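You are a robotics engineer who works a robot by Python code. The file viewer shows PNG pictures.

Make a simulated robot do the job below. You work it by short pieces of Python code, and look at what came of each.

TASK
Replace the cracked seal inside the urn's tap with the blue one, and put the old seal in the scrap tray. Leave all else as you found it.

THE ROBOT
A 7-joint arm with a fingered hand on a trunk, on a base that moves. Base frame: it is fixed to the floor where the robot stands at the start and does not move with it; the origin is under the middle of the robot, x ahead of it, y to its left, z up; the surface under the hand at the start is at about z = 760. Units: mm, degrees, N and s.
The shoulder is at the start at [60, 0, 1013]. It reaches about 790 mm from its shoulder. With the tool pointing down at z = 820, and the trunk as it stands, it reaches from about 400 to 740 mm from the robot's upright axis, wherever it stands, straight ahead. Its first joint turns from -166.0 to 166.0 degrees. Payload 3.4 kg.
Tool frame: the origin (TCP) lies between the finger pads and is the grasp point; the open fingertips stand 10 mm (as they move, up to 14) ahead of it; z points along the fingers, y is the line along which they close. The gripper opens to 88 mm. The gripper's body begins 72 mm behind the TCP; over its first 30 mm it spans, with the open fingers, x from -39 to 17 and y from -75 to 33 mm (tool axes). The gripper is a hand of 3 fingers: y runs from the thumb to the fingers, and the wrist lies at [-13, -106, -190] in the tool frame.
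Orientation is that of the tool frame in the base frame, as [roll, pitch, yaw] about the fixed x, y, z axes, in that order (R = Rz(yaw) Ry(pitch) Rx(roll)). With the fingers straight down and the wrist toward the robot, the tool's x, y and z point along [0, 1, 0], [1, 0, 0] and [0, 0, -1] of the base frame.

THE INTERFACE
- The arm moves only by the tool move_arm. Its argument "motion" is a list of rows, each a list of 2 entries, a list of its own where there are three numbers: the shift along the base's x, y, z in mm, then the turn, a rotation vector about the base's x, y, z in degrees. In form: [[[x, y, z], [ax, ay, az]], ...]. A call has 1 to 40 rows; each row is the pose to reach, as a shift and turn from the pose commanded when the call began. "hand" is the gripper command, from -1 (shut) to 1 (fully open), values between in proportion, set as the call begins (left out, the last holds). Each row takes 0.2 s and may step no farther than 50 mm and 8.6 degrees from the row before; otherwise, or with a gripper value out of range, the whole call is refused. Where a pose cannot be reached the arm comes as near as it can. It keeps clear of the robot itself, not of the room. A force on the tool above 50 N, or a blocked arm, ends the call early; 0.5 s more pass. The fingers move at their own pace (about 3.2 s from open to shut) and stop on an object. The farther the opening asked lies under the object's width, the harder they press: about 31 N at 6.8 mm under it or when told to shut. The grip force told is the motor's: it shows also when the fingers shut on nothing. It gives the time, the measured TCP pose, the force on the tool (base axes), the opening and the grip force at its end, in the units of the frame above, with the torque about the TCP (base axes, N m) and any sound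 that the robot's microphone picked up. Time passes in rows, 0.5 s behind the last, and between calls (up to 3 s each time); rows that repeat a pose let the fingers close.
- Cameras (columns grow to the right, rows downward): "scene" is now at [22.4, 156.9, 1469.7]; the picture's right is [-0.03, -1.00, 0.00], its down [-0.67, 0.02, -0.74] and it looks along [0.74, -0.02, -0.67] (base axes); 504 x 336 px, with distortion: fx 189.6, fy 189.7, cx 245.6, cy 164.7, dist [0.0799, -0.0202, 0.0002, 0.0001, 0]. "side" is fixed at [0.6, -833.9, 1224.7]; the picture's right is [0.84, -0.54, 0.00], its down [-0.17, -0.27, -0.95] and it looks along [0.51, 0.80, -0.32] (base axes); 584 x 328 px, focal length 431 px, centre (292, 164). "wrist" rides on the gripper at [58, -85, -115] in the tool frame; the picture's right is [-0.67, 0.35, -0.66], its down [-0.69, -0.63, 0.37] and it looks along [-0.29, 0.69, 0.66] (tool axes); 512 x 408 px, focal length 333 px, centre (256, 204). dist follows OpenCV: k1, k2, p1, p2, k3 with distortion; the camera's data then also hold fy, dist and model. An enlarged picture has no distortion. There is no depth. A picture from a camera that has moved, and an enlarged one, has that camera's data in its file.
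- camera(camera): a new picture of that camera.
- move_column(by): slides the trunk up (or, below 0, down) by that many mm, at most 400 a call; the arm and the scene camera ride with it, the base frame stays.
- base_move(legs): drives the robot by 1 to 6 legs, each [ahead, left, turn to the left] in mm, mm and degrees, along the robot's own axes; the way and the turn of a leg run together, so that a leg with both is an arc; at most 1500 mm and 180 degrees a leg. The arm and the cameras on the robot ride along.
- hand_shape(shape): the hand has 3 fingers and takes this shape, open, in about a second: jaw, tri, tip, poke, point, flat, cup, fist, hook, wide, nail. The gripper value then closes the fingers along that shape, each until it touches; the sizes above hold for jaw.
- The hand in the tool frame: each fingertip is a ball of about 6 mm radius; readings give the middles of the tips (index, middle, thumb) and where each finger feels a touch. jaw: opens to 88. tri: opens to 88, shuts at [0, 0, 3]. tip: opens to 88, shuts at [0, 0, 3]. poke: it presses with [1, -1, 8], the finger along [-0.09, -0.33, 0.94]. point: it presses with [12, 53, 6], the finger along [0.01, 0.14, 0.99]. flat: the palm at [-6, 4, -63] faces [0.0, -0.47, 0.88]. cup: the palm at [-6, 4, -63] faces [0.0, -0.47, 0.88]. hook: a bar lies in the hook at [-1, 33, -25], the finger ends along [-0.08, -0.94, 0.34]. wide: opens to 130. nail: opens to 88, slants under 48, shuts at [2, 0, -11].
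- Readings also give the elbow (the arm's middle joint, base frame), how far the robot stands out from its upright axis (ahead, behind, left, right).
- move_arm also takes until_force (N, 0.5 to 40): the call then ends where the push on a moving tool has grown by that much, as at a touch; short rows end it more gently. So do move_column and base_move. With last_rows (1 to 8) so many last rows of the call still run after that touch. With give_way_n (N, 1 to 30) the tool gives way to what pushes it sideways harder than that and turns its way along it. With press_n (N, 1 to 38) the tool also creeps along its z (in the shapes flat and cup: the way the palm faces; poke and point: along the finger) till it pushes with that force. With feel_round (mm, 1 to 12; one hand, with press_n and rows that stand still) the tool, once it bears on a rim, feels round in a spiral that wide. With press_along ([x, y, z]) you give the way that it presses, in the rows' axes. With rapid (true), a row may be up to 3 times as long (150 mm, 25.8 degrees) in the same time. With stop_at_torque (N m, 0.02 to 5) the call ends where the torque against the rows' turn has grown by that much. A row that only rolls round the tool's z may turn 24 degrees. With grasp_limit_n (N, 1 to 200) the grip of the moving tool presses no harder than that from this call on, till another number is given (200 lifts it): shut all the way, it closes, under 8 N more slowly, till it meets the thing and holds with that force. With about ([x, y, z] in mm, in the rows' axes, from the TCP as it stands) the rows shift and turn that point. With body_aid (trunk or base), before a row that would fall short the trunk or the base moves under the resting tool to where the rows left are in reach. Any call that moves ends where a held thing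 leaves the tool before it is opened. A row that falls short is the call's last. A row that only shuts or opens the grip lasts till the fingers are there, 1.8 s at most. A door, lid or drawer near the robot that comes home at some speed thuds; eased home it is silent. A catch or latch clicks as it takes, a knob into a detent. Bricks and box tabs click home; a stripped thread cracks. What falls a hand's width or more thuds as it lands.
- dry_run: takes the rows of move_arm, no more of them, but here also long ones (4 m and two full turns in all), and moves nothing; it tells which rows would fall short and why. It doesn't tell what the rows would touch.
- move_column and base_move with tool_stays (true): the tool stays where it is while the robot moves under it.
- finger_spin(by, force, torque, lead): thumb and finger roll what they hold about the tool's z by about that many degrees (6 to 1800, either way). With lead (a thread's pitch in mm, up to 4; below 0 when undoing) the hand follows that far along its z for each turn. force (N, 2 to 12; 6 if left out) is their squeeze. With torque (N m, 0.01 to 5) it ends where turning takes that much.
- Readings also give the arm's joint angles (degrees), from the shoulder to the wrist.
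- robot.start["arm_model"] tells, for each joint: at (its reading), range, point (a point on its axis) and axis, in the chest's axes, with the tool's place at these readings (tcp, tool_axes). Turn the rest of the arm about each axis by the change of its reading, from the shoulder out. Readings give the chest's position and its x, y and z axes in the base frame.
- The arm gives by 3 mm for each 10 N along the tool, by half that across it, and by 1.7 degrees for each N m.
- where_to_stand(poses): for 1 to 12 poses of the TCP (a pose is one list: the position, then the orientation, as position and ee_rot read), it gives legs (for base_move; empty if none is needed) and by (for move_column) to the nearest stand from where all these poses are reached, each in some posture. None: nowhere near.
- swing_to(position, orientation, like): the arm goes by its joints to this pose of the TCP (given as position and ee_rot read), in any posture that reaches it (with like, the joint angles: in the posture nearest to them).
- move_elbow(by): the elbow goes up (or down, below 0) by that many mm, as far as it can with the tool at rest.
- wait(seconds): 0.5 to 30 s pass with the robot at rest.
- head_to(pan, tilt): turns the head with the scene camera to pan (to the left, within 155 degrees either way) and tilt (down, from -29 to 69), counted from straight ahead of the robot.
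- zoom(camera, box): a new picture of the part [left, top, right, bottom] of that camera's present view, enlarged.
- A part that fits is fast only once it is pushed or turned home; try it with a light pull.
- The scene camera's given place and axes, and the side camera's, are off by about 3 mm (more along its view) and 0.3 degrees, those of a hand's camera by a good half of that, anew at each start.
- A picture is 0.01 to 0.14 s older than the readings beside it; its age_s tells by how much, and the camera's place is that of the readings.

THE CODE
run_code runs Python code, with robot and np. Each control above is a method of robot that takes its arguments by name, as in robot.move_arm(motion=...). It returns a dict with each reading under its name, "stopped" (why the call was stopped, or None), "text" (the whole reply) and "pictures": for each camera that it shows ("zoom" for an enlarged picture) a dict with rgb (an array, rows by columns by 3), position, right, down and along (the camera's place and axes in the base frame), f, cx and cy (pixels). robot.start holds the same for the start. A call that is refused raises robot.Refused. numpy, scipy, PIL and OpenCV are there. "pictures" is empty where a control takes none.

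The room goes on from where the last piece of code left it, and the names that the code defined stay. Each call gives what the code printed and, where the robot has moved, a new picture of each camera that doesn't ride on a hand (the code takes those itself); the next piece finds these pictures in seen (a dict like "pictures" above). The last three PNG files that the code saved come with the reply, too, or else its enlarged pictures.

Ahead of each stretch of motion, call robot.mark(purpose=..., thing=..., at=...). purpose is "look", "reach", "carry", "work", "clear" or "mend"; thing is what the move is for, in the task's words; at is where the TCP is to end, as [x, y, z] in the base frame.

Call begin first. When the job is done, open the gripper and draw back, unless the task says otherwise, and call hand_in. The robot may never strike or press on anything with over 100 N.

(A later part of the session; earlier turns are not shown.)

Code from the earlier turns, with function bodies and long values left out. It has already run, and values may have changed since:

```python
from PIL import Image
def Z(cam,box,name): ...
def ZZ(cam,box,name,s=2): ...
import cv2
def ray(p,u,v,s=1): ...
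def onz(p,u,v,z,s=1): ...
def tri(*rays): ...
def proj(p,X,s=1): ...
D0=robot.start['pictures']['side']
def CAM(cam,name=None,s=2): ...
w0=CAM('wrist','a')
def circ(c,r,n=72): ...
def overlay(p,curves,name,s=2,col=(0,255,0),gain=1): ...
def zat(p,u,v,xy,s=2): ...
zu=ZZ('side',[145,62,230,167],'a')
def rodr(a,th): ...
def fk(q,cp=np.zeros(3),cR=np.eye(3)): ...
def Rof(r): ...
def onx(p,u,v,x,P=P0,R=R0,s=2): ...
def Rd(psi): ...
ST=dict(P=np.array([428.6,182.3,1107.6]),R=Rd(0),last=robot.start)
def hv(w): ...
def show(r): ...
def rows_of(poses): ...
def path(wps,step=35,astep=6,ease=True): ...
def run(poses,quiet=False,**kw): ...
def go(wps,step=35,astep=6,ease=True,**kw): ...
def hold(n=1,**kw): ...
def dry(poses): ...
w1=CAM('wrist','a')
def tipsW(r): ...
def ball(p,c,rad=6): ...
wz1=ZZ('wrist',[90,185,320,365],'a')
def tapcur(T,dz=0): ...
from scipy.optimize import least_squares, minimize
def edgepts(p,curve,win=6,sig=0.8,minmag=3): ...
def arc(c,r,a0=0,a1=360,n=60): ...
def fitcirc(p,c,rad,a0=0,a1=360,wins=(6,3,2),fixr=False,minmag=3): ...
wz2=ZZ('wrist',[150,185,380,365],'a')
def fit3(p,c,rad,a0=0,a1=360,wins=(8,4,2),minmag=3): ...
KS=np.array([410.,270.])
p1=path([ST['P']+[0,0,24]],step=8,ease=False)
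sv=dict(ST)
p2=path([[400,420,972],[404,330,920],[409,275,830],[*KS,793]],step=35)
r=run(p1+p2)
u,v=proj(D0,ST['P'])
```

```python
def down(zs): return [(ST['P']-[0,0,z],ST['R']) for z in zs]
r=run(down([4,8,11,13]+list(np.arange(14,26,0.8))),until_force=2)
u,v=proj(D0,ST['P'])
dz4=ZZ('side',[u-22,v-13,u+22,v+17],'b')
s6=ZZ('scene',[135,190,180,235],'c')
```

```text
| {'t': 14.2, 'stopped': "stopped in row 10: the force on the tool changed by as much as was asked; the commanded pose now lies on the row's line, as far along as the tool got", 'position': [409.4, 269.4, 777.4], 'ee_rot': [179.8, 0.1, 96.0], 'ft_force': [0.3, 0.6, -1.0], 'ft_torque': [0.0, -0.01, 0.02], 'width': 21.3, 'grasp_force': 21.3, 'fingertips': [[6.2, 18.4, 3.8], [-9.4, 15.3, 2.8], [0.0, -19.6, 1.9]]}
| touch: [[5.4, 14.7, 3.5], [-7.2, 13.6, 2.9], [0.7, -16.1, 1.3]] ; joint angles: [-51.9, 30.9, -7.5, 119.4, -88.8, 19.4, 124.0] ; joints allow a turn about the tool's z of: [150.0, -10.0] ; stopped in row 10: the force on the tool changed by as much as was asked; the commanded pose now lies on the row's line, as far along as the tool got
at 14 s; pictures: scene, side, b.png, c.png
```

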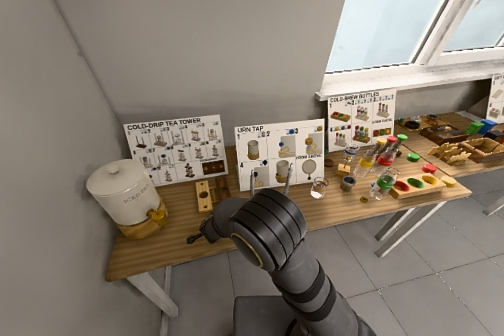

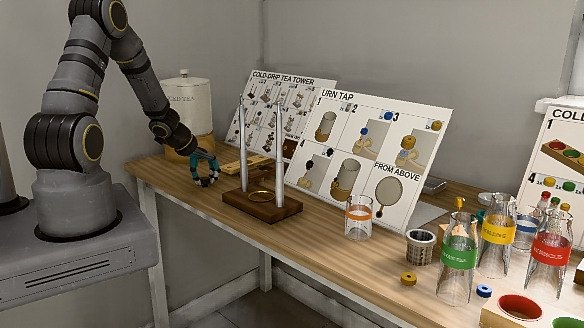

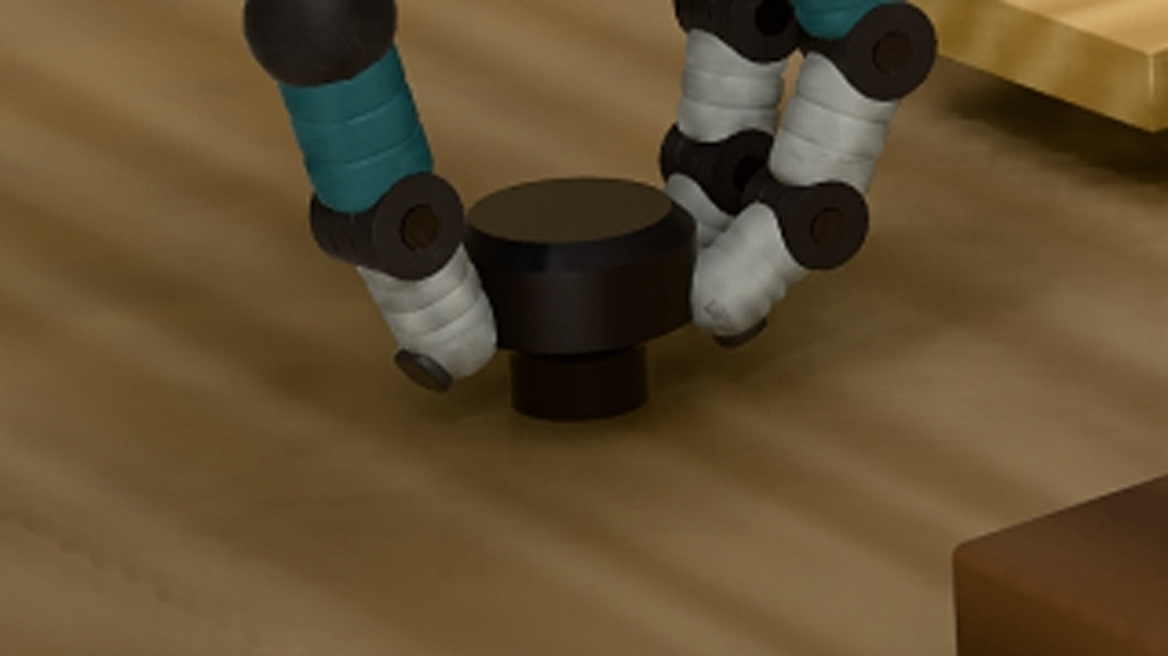

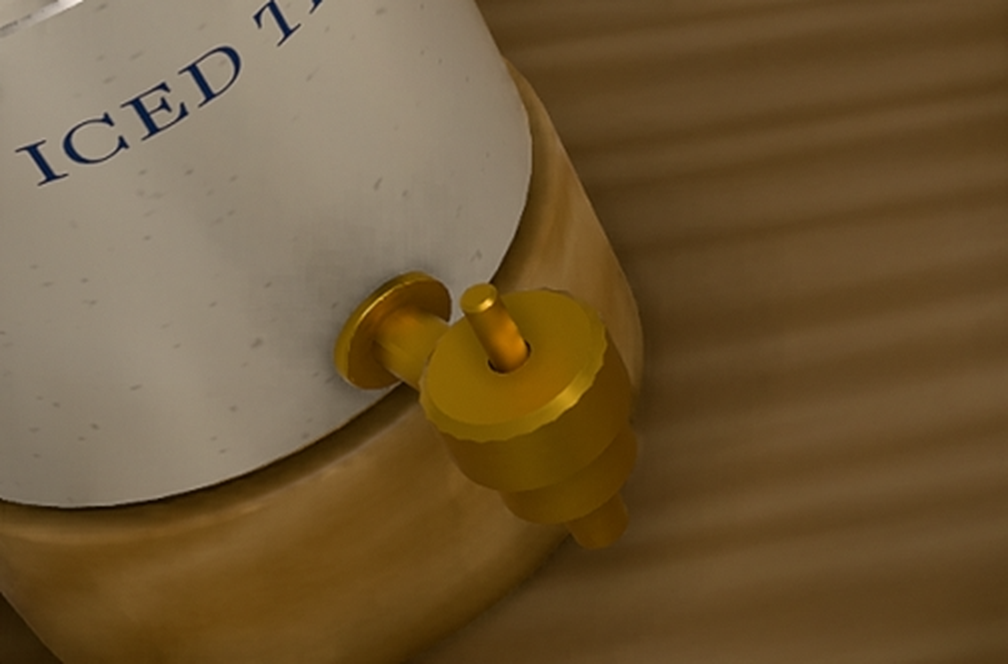

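```python
w5=CAM('wrist','a')
def ortho(p,x0,x1,y0,y1,z,res=0.5):
    xs=np.arange(x1,x0,-res);ys=np.arange(y1,y0,-res);X,Y=np.meshgrid(xs,ys,indexing='ij')
    q=proj(p,np.stack([X,Y,0*X+z],-1).reshape(-1,3)).reshape(*X.shape,2).astype(np.float32)
    return cv2.remap(p['rgb'],q[...,0],q[...,1],cv2.INTER_CUBIC)
Image.fromarray(np.hstack([ortho(w0,380,620,120,380,762),ortho(w5,380,620,120,380,762)])).save('b.png')
```

```text
at 14 s; pictures: a.png, b.png
```

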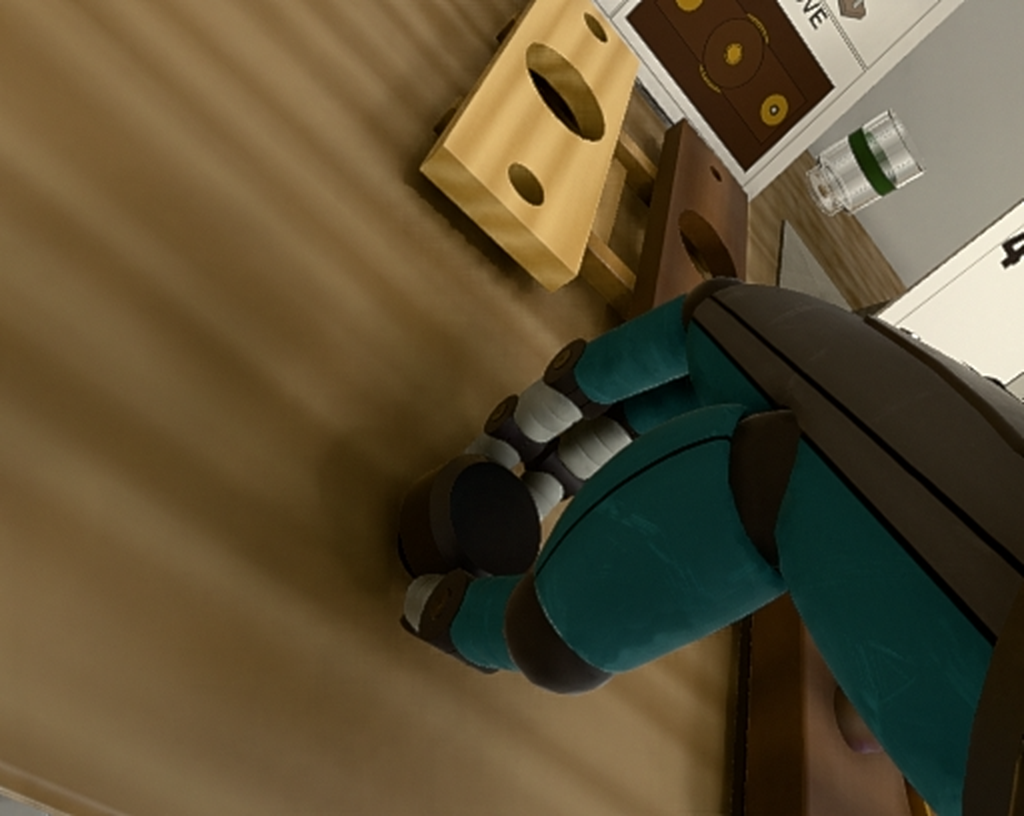

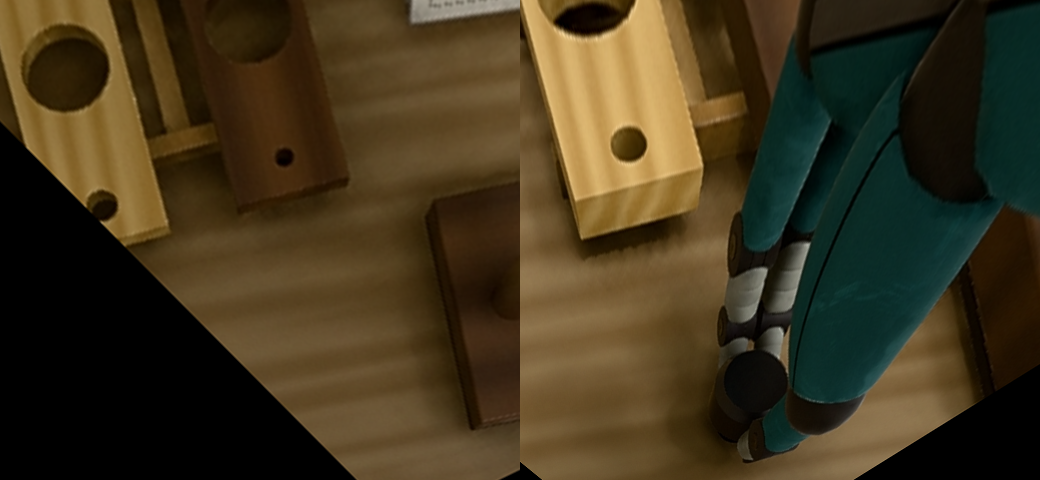

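```python
robot.mark(purpose='clear',thing='tap knob',at=[409,285,850])
P=ST['P'].copy()
ps=[(P+d,ST['R']) for d in ([0,0,-0.8],[0,0,-0.8],[0,0,-0.8],[0,0,-0.8],[0,0,0],[0,0,6],[0,0,20],[0,3,42],[0,10,62],[0,15,72])]
r=run(ps[:1],hand=hv(52))
r=run(ps[5:])
robot.mark(purpose='reach',thing='tap bonnet',at=[398.5,450.5,900])
r=robot.hand_shape(shape='tip'); show(r)
u,v=proj(D0,ST['P'])
dz4=ZZ('side',[u-45,v-40,u+45,v+40],'b')
w6=CAM('wrist','a')
```

```text
| {'t': 15.6, 'stopped': None, 'position': [408.8, 270.0, 775.5], 'ee_rot': [179.8, 0.1, 96.0], 'ft_force': [-0.4, -0.2, -0.9], 'ft_torque': [0.01, 0.01, 0.0], 'width': 52.6, 'grasp_force': 0.0, 'fingertips': [[4.4, 32.4, 4.2], [-9.0, 32.0, 2.8], [0.3, -32.6, 3.2]]}
| joint angles: [-52.0, 31.3, -7.5, 119.2, -89.1, 19.4, 124.5] ; joints allow a turn about the tool's z of: [150.0, -10.0]
| {'t': 17.1, 'stopped': None, 'position': [409.3, 283.6, 851.8], 'ee_rot': [179.8, 0.2, 96.0], 'ft_force': [-0.2, 0.1, 0.6], 'ft_torque': [0.01, -0.02, 0.02], 'width': 52.6, 'grasp_force': 0.0, 'fingertips': [[4.4, 32.4, 4.2], [-9.0, 32.0, 2.8], [0.3, -32.6, 3.2]]}
| joint angles: [-46.0, 20.1, 0.9, 117.2, -62.9, 26.8, 94.6] ; joints allow a turn about the tool's z of: [140.0, -30.0]
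| {'t': 18.0, 'stopped': None, 'position': [409.4, 283.6, 851.6], 'ee_rot': [179.8, 0.1, 96.0], 'ft_force': [-0.1, 0.3, -0.3], 'ft_torque': [0.01, 0.0, -0.02], 'width': 82.8, 'grasp_force': 0.0, 'fingertips': [[0.2, 48.9, 2.4], [-7.0, -2.8, -37.9], [-0.7, -49.7, 0.6]]}
| joint angles: [-46.0, 20.1, 0.9, 117.2, -62.9, 26.8, 94.6]
at 18 s; pictures: scene, side, b.png, a.png
```

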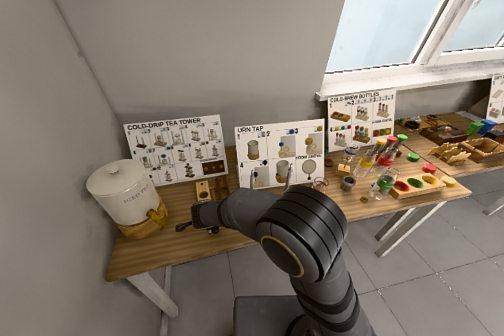

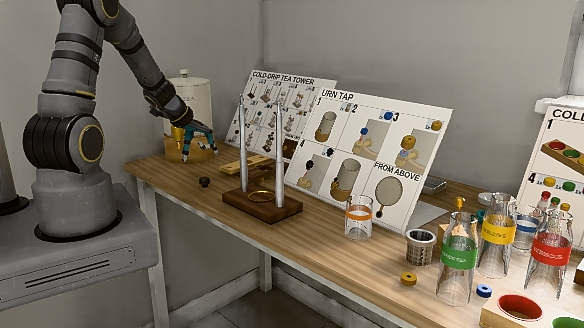

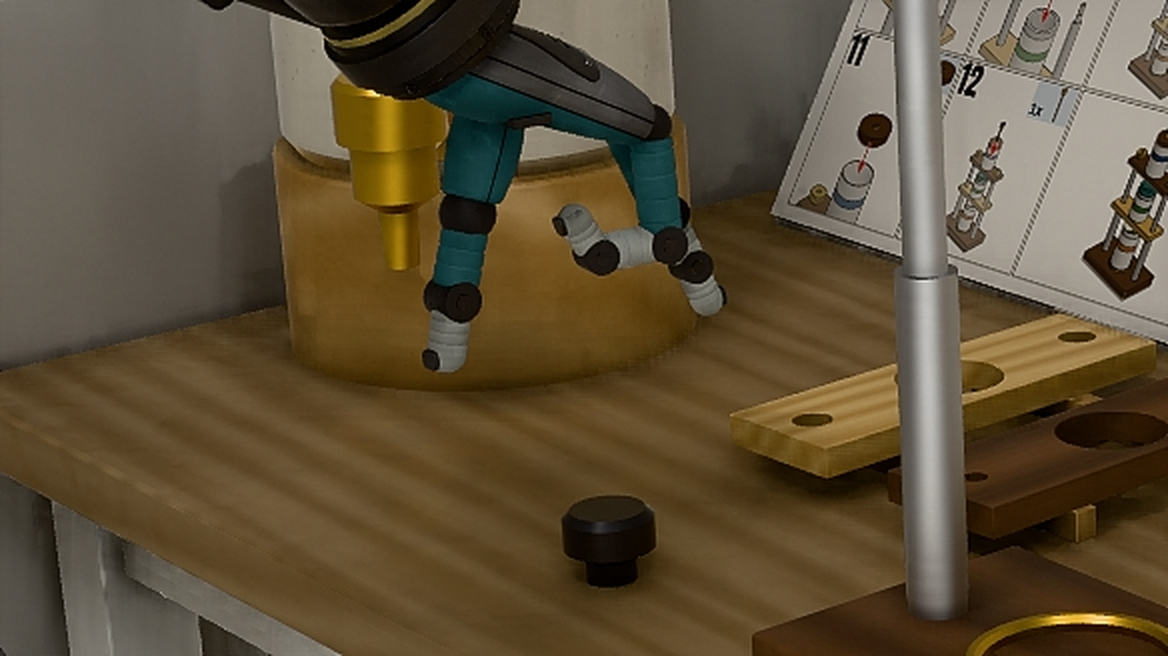

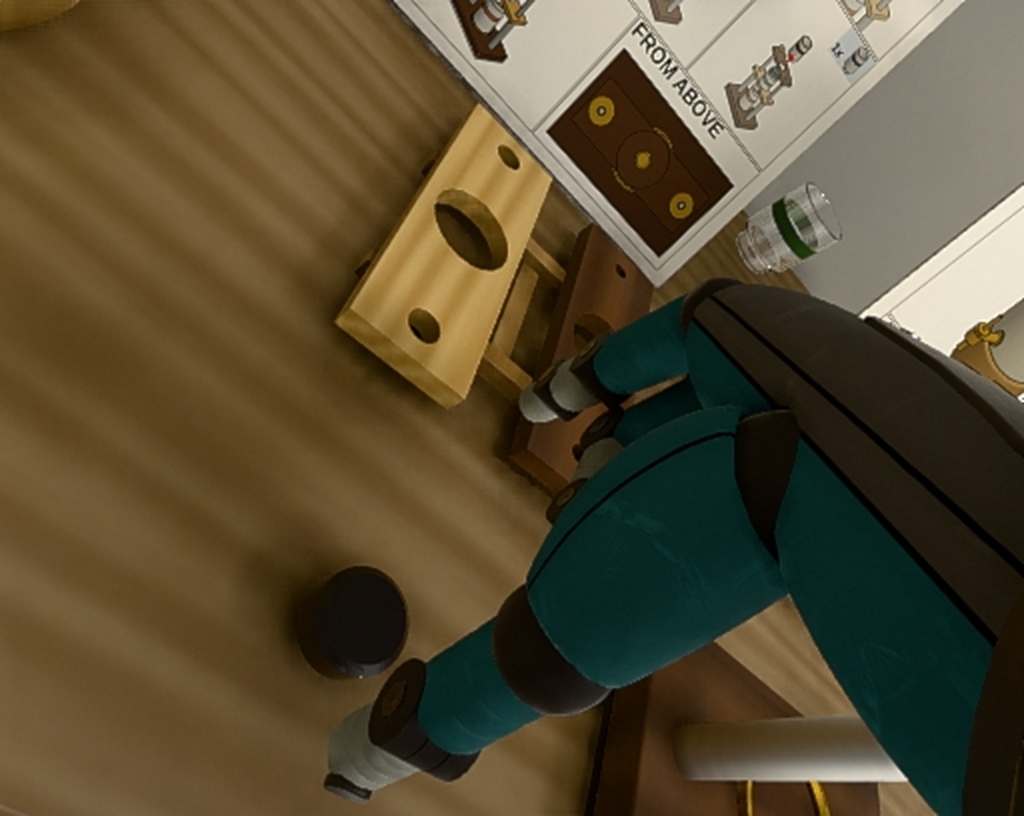

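```python
u,v=proj(D0,ST['P'])
dz6=ZZ('side',[u-35,v-35,u+35,v+10],'b')
rr=robot.camera(camera='wrist'); print(rr['text'])
wz6=ZZ('wrist',[150,130,400,330],'a')
```

```text
taken
at 18 s; pictures: b.png, a.png
```

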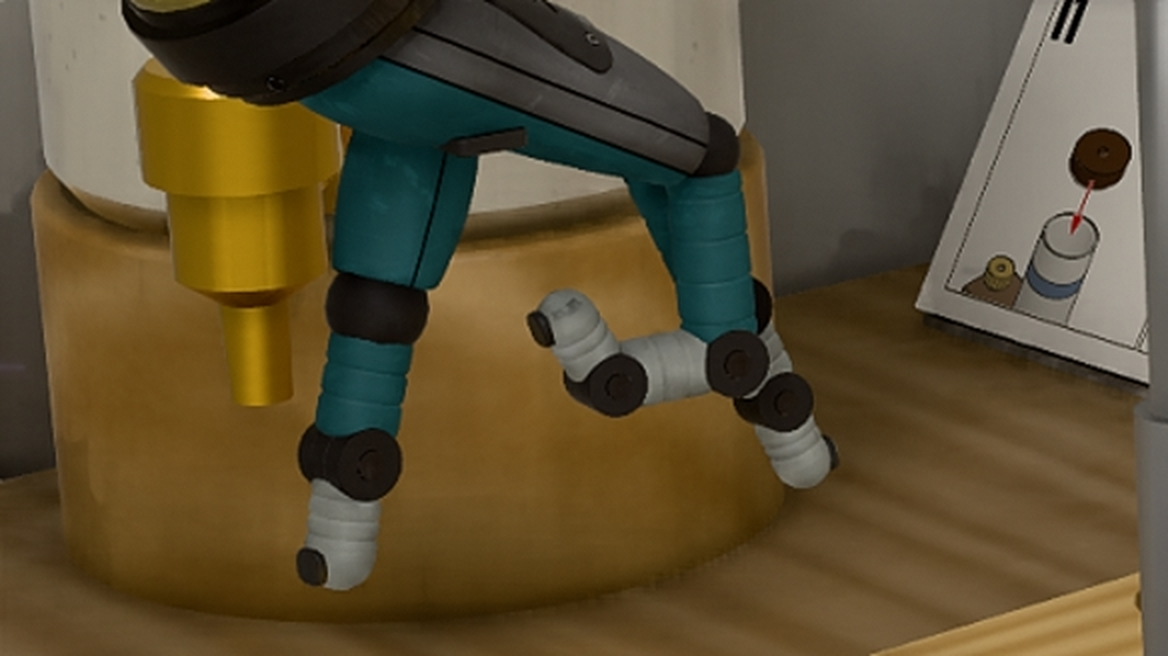

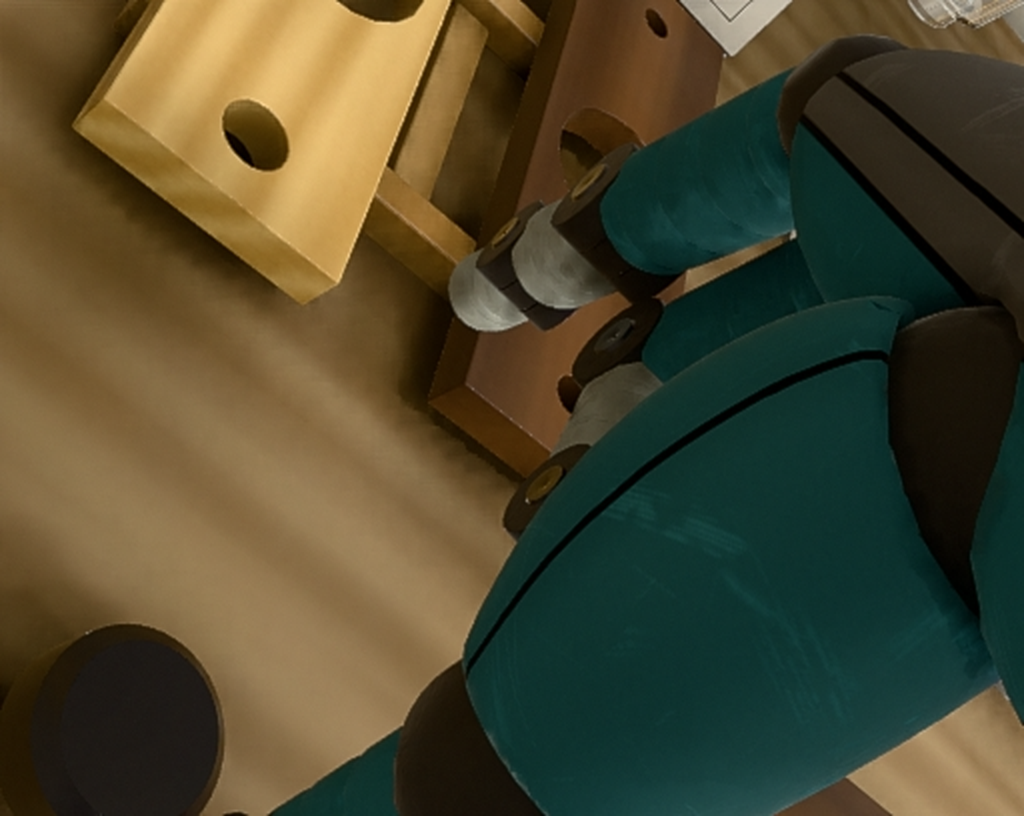

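```python
Pr=np.array(r['position']);Rr=Rof(r)
for n,(u,v,x) in dict(thumb=(349,562,-0.7),idx=(804,460,0),midtip=(566,316,-7),DIPcap=(619,385,-15.5),PIPcap=(739,363,-18),DIPlow=(612,416,-12)).items(): print(n,onx(dz6,u,v,x,Pr,Rr))
for x in (-1,-2,-3,-4): print(x,onx(wz6,543,484,x,Pr,Rr),onx(wz6,615,335,x-2,Pr,Rr))
# stem top from the scene camera relative to the bonnet's hole
h=onz(s6,508,357,909,2); print(h, zat(s6,479,298,h[:2]))
print('knob on table',fitcirc(wz6,onz(wz6,138,735,787,2),12.79,-90,90))
```

```text
thumb [ -0.7  -50.04   1.95]
idx [ 0.   47.85  1.35]
midtip [ -7.    -4.57 -39.62]
DIPcap [-15.5    1.2  -26.75]
PIPcap [-18.    25.6  -27.11]
DIPlow [-12.     0.99 -19.76]
-1 [ -1.     2.12 -23.82] [ -3.    28.2  -22.97]
-2 [ -2.     3.59 -22.3 ] [ -4.    30.04 -21.48]
-3 [ -3.     5.06 -20.78] [ -5.    31.89 -20.  ]
-4 [ -4.     6.54 -19.26] [ -6.    33.73 -18.52]
[397.49 440.91 909.  ] [397.78 440.52 931.81]
knob on table (array([406.62, 270.82, 787.  ]), 13.66, 0.09, 49)
at 18 s; pictures: none, as the robot has not moved
```

```python
r=robot.hand_shape(shape='jaw'); show(r)
ST['P']=np.array([409.4,284,850.5])
T=np.array([398.8,450.3])
ps=path([([404,345,925],Rd(-4)),([400,425,948],Rd(-22)),([*T,924],Rd(-28))],step=35,astep=6)
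dry(ps+[(np.array([*T,896]),Rd(a)) for a in (-28,-10,10,38)])
r=run(ps,hand=hv(54)); r7=r
w7=CAM('wrist','c')
wz7=ZZ('wrist',[120,185,350,365],'a')
dz7=ZZ('side',[158,108,202,138],'b')
```

```text
| {'t': 18.9, 'stopped': None, 'position': [409.4, 283.6, 851.6], 'ee_rot': [179.8, 0.1, 96.0], 'ft_force': [0.1, 0.0, 0.0], 'ft_torque': [-0.02, -0.01, 0.04], 'width': 80.1, 'grasp_force': 0.0, 'fingertips': [[5.2, 46.2, 2.7], [-8.9, 45.3, 4.6], [-0.7, -49.7, 0.6]]}
| joint angles: [-46.0, 20.1, 0.9, 117.2, -62.9, 26.8, 94.6]
every row is in reach
fingertips at the last pose, as now bent (base frame): [[433.0, 483.0, 891.0], [442.0, 473.0, 890.0], [359.0, 419.0, 893.0]]
| {'t': 21.3, 'stopped': None, 'position': [400.0, 449.5, 921.1], 'ee_rot': [179.7, 0.1, 61.9], 'ft_force': [0.6, -0.2, -0.3], 'ft_torque': [-0.06, -0.02, 0.02], 'width': 53.4, 'grasp_force': 0.0, 'fingertips': [[5.4, 32.5, 3.1], [-9.7, 33.2, 3.2], [0.0, -34.5, 2.3]]}
| joint angles: [-61.3, 54.7, 5.7, 46.1, -42.1, 83.7, 99.2] ; joints allow a turn about the tool's z of: [10.0, -150.0]
at 21 s; pictures: scene, side, c.png, a.png, b.png
```

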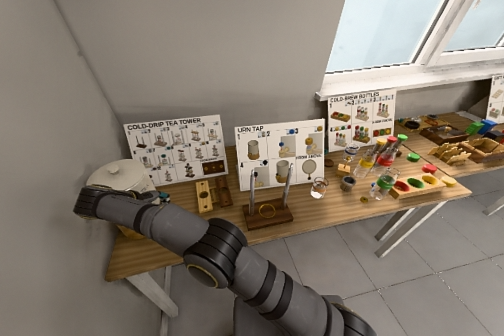

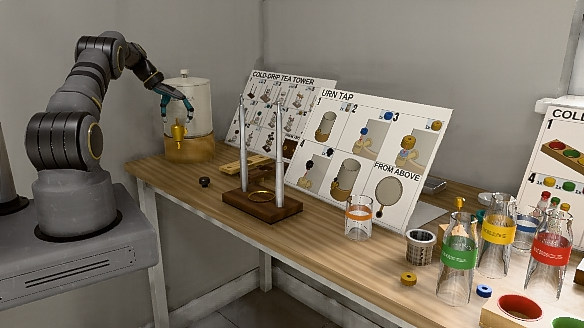

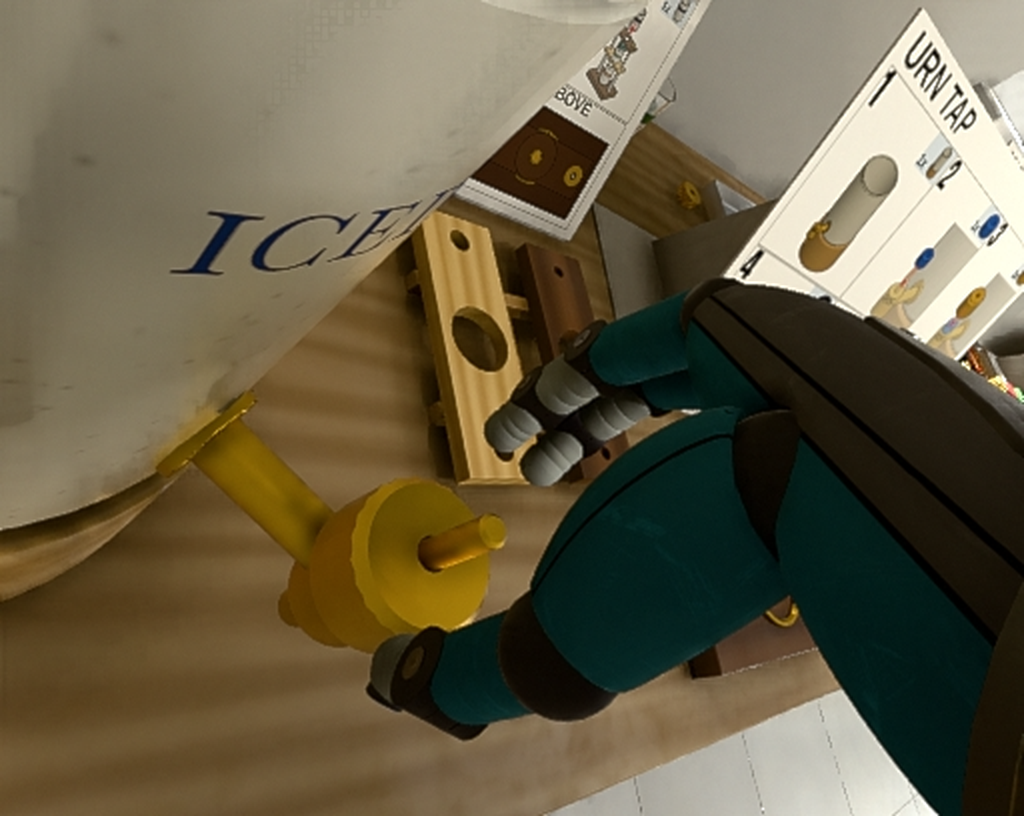

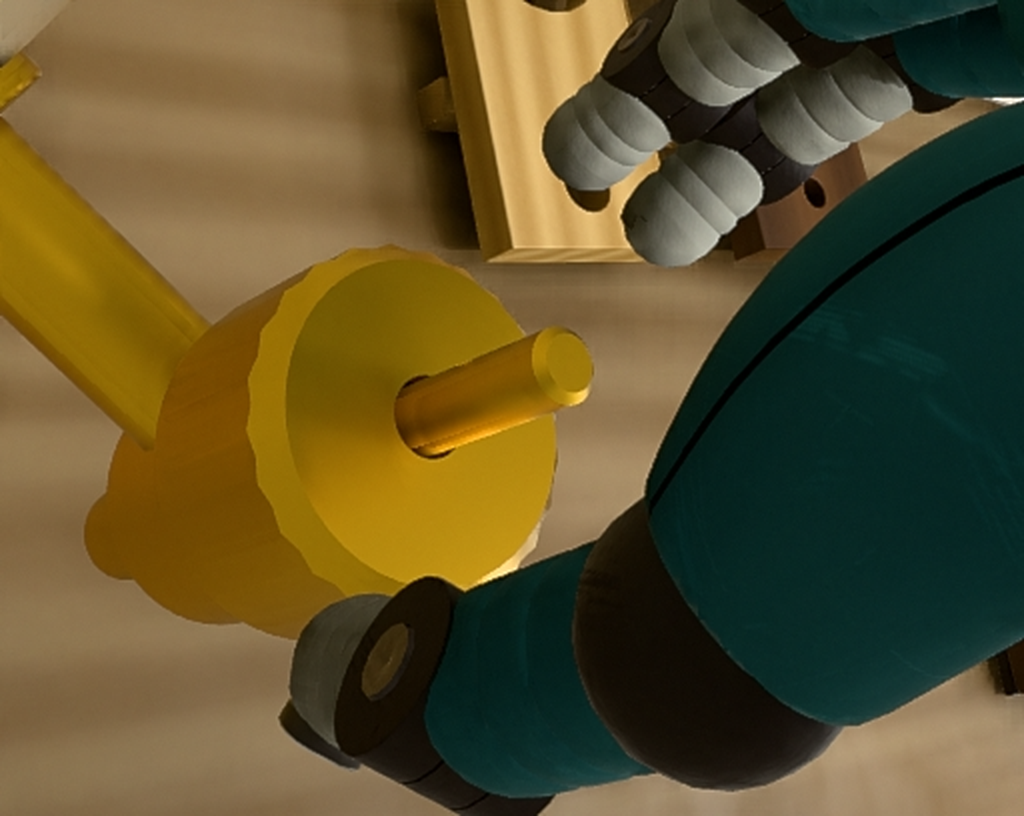

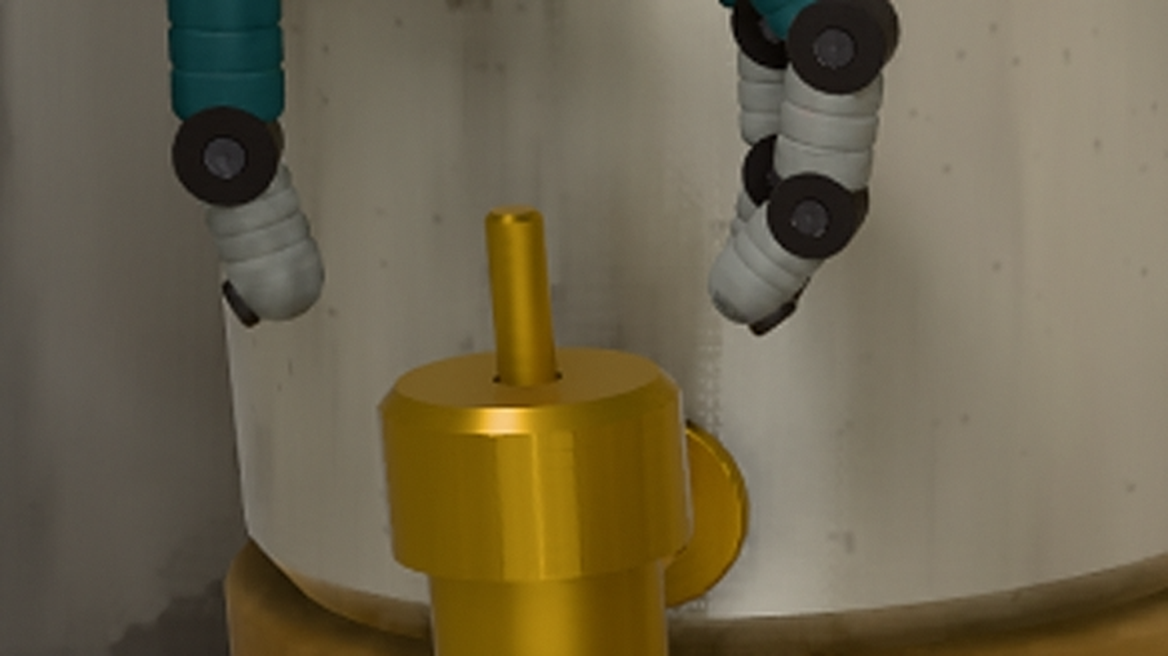

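```python
fb=fitcirc(wz7,onz(wz7,425,417,905.88,2),17.7,-120,170,wins=(5,3,2)); print(fb)
print('stem top',zat(wz7,568,364,fb[0][:2]))
print('tri stem top',tri(ray(wz7,568,364,2),ray(dz7,513,211,2)))
print('tri bonnet', tri((wz7['position'],(fb[0]-wz7['position'])/np.linalg.norm(fb[0]-wz7['position'])),(wz1['position'],(np.array([397.78,451.11,905.88])-wz1['position'])/np.linalg.norm(np.array([397.78,451.11,905.88])-wz1['position']))))
print('tips side',proj(dz7,tipsW(r7),2),'tips wrist',proj(wz7,tipsW(r7),2))
# urn rim from w1 and silhouette from w1,w7
pts=[(250,5),(300,55),(370,108),(450,148),(520,165),(580,168)]
for z in (1010,1013,1016):
    X=np.array([onz(w1,u,v,z,2) for u,v in pts])[:,:2]
    s=least_squares(lambda x:np.linalg.norm(X-x[:2],axis=1)-x[2],[470,560,80]); print(z,s.x,np.linalg.norm(s.x[:2]-[397.8,451.1])-s.x[2])
wt7=ZZ('wrist',[320,70,410,140],'a')
U=np.array([471.,563])
overlay(w7,[circ([*U,z],80.5) for z in (850,900,950,1000)],'b')
```

```text
(array([398.89, 451.5 , 905.88]), 17.69, 0.03, 53)
stem top [398.78 451.45 929.26]
tri stem top (array([399.4 , 451.18, 929.37]), [0.63, 0.63])
tri bonnet (array([399.09, 450.57, 904.16]), [0.41, 0.41])
tips side [[763.68 281.02]
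 [752.62 306.13]
 [273.72 295.13]] tips wrist [[589.56 143.97]
 [674.77 224.5 ]
 [363.73 682.73]]
1010 [472.39 563.54  73.78] 61.153583026482934
1013 [465.73 560.61  70.81] 58.06180814286424
1016 [459.07 557.68  67.84] 55.10171919528514
at 21 s; pictures: a.png, b.png
```

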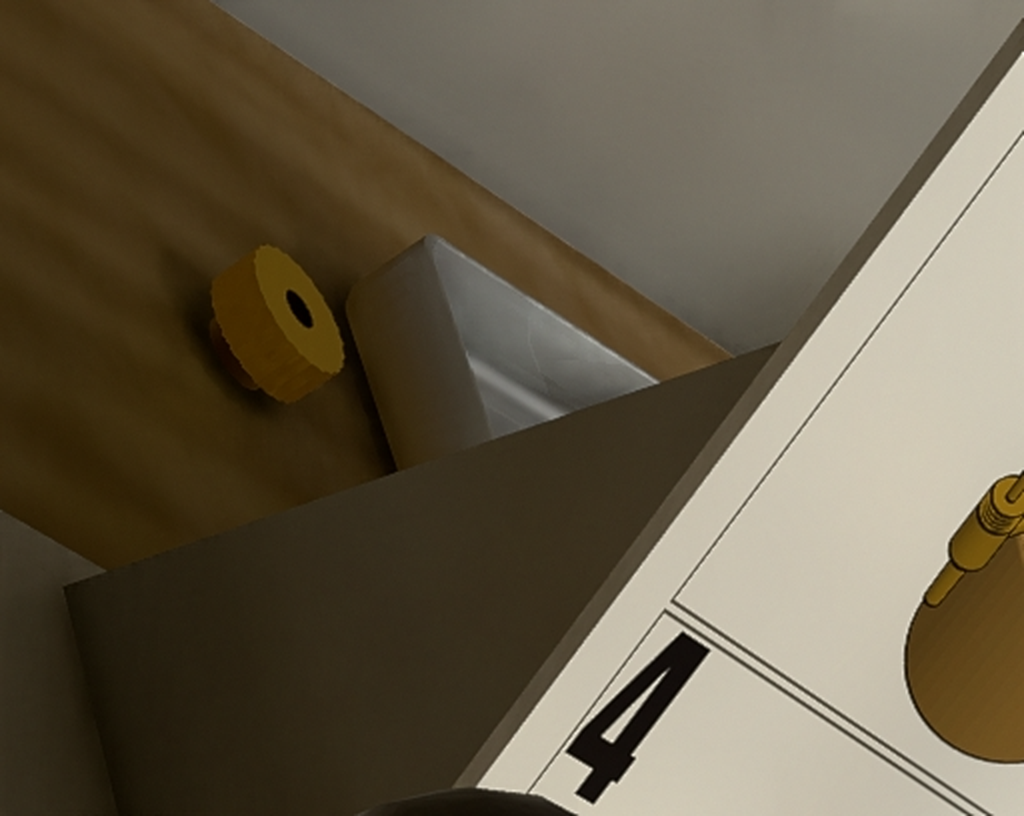

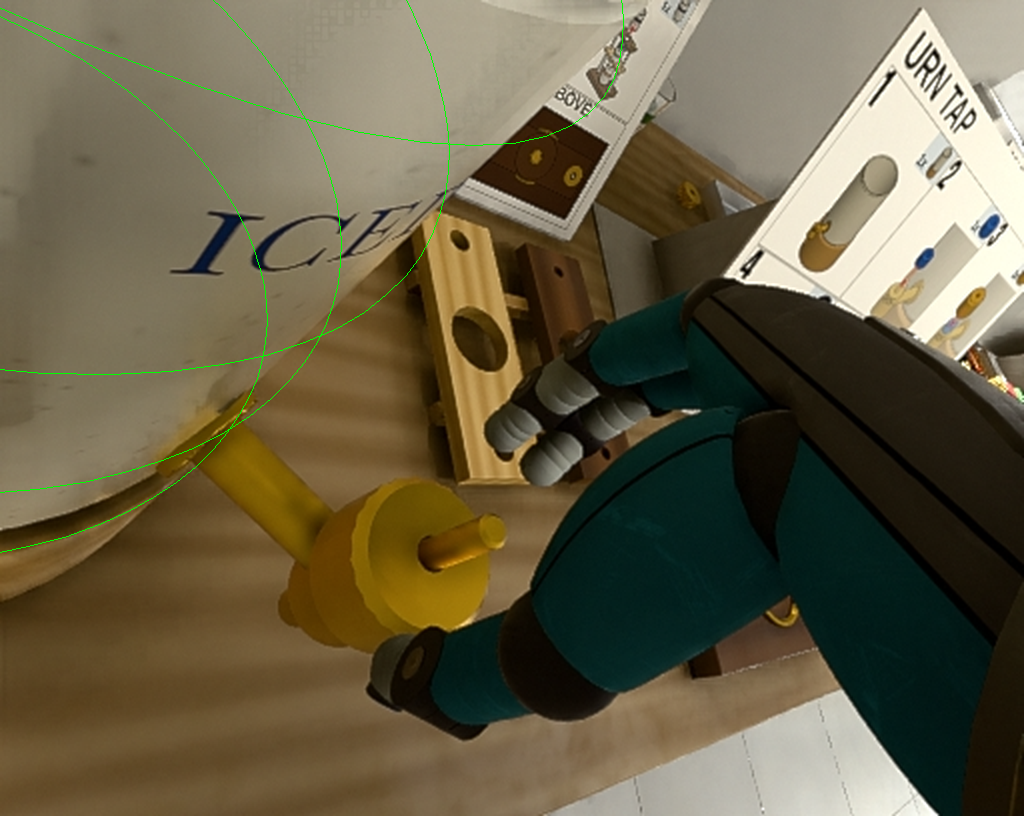

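```python
sil=[(w1,440,297,2),(w1,560,196,2),(w7,300,338,2),(w7,540,112,2),(zu,421,250,2),(zu,730,250,2)]
def res(x):
    o=[]
    for p,u,v,s in sil:
        a,d=ray(p,u,v,s); d=d[:2]/np.linalg.norm(d[:2]); e=x[:2]-a[:2]; o.append(abs(e[0]*d[1]-e[1]*d[0])-x[2])
    return o
s=least_squares(res,[471,563,80]); print(s.x,s.fun,np.linalg.norm(s.x[:2]-[398.5,451.3])-s.x[2],np.degrees(np.arctan2(*(s.x[:2]-[398.5,451.3])[::-1])))
U=s.x[:2];UR=s.x[2]
print('tray BL bottom',onz(wt7,347,300,760,2),onz(wt7,398,468,760,2),'nut',onz(wt7,245,345,760,2))
T=np.array([399.6,450.6])
r=go([[399.0,451.3,898.5]],step=12)
r=hold(2,hand=-1,grasp_limit_n=200); r8=r
wz8=ZZ('wrist',[150,185,380,365],'a')
dz8=ZZ('side',[158,108,202,138],'b')
```

```text
[473.54 567.3   80.47] [ 0.33 -0.48 -0.34  0.48 -0.04  0.04] 57.69100018896732 57.10009216994992
tray BL bottom [956.49  -6.7  760.  ] [913.66 -13.74 760.  ] nut [913.08  38.16 760.  ]
| {'t': 22.6, 'stopped': None, 'position': [400.2, 451.7, 897.0], 'ee_rot': [179.7, 0.0, 62.0], 'ft_force': [-0.1, -0.4, -0.2], 'ft_torque': [0.0, -0.04, -0.03], 'width': 53.4, 'grasp_force': 0.1, 'fingertips': [[5.4, 32.5, 3.1], [-9.7, 33.2, 3.2], [0.0, -34.5, 2.3]]}
| joint angles: [-61.5, 56.0, 5.4, 48.4, -42.3, 80.8, 101.5] ; joints allow a turn about the tool's z of: [10.0, -160.0]
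| {'t': 24.3, 'stopped': None, 'position': [400.4, 451.8, 896.5], 'ee_rot': [179.7, 0.0, 62.0], 'ft_force': [-0.2, -0.4, -0.6], 'ft_torque': [0.0, 0.03, 0.05], 'width': 28.5, 'grasp_force': 31.0, 'fingertips': [[3.5, 22.8, 2.8], [-10.8, 22.9, 4.1], [0.1, -22.0, 1.8]]}
| mean force: [0.43, -0.42, -0.1] ; touch: [[4.4, 21.6, 2.5], [-8.7, 20.1, 2.7], [-0.2, -18.6, 1.3]] ; joint angles: [-61.5, 56.0, 5.4, 48.5, -42.3, 80.7, 101.5] ; joints allow a turn about the tool's z of: [10.0, -160.0]
at 24 s; pictures: scene, side, a.png, b.png
```

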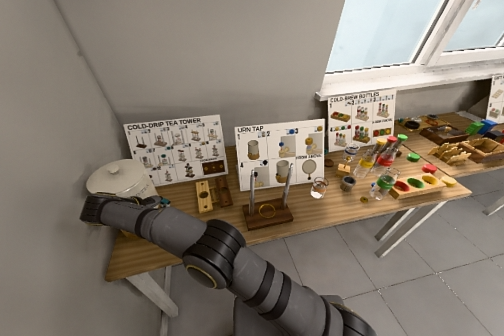

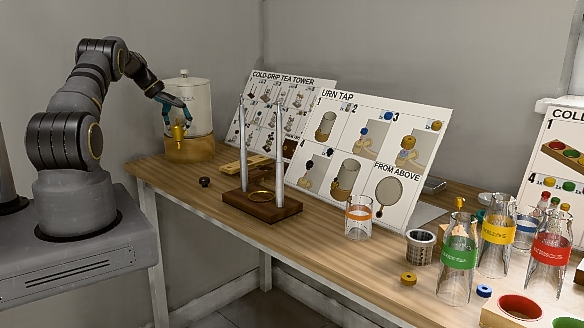

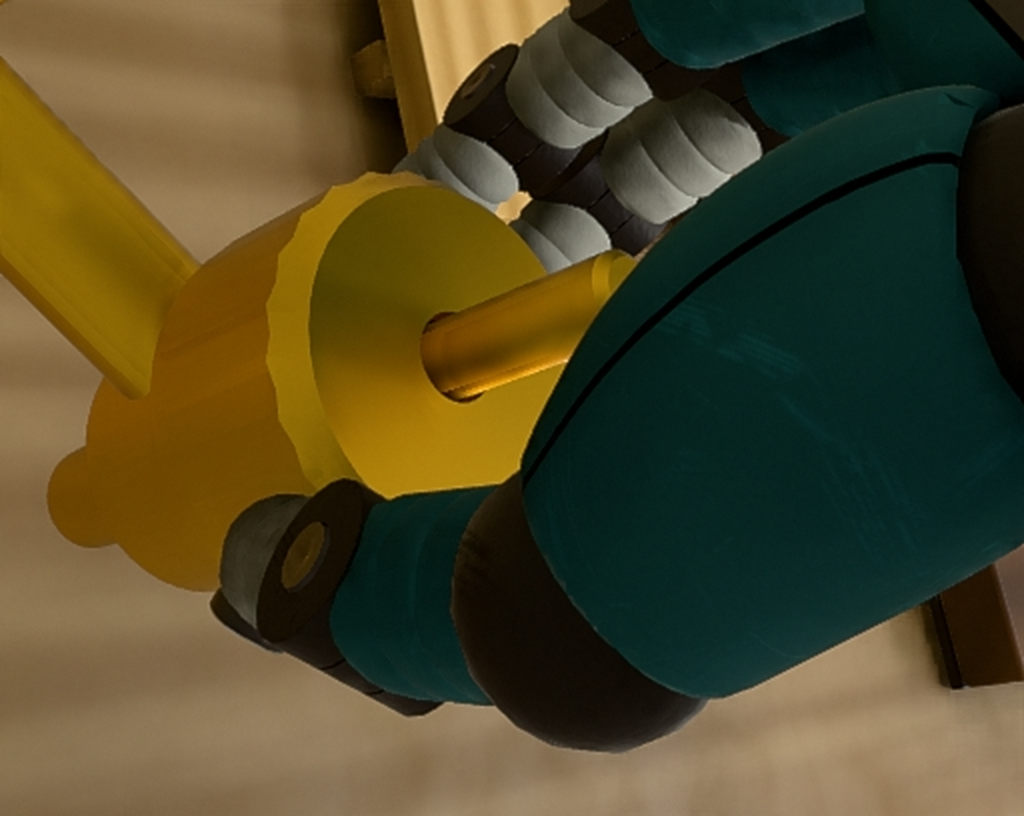

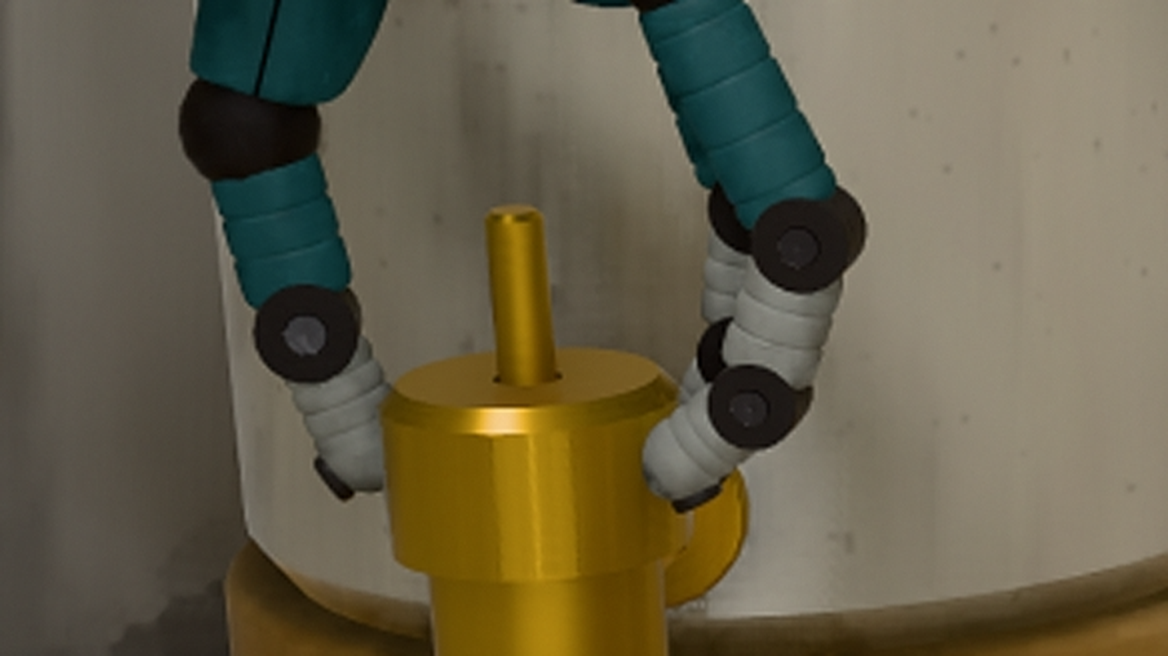

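```python
print(fitcirc(wz8,onz(wz8,452,357,904.5,2),17.85,-30,160,wins=(5,3,2)))
OFF=np.array([-1.3,0,0])
AX=ST['P']+ST['R']@OFF
def spin(a0,a1,z0,z1,astep=12,ax=None):
    ax=AX if ax is None else ax
    n=int(np.ceil(abs(a1-a0)/astep))+1; v=np.ones(n); v[0]=v[-1]=0.5; u=np.cumsum(v)/v.sum()
    return [(np.array([ax[0],ax[1],z0+(z1-z0)*t])-Rd(a0+(a1-a0)*t)@OFF,Rd(a0+(a1-a0)*t)) for t in u]
robot.mark(purpose='work',thing='tap bonnet',at=[399.5,450.5,898])
r=run(spin(-28,-10,898.5,898.6,astep=4),stop_at_torque=0.9)
wz9=ZZ('wrist',[150,185,380,365],'a')
dz9=ZZ('side',[158,108,202,138],'b')
```

```text
(array([399.96, 451.31, 904.5 ]), 18.0, 0.02, 53)
| {'t': 25.8, 'stopped': None, 'position': [399.9, 451.9, 896.5], 'ee_rot': [179.9, 0.1, 79.6], 'ft_force': [1.2, -2.3, 2.3], 'ft_torque': [0.0, 0.02, -0.02], 'width': 28.1, 'grasp_force': 31.8, 'fingertips': [[3.5, 22.8, 2.8], [-10.8, 22.9, 4.1], [-0.4, -22.1, 2.2]]}
| touch: [[3.8, 21.0, 2.8], [-9.3, 19.0, 3.9], [0.2, -18.8, 1.8]] ; joint angles: [-58.9, 46.3, 7.1, 65.4, -45.9, 64.8, 92.6] ; joints allow a turn about the tool's z of: [30.0, -140.0]
at 26 s; pictures: scene, side, a.png, b.png
```

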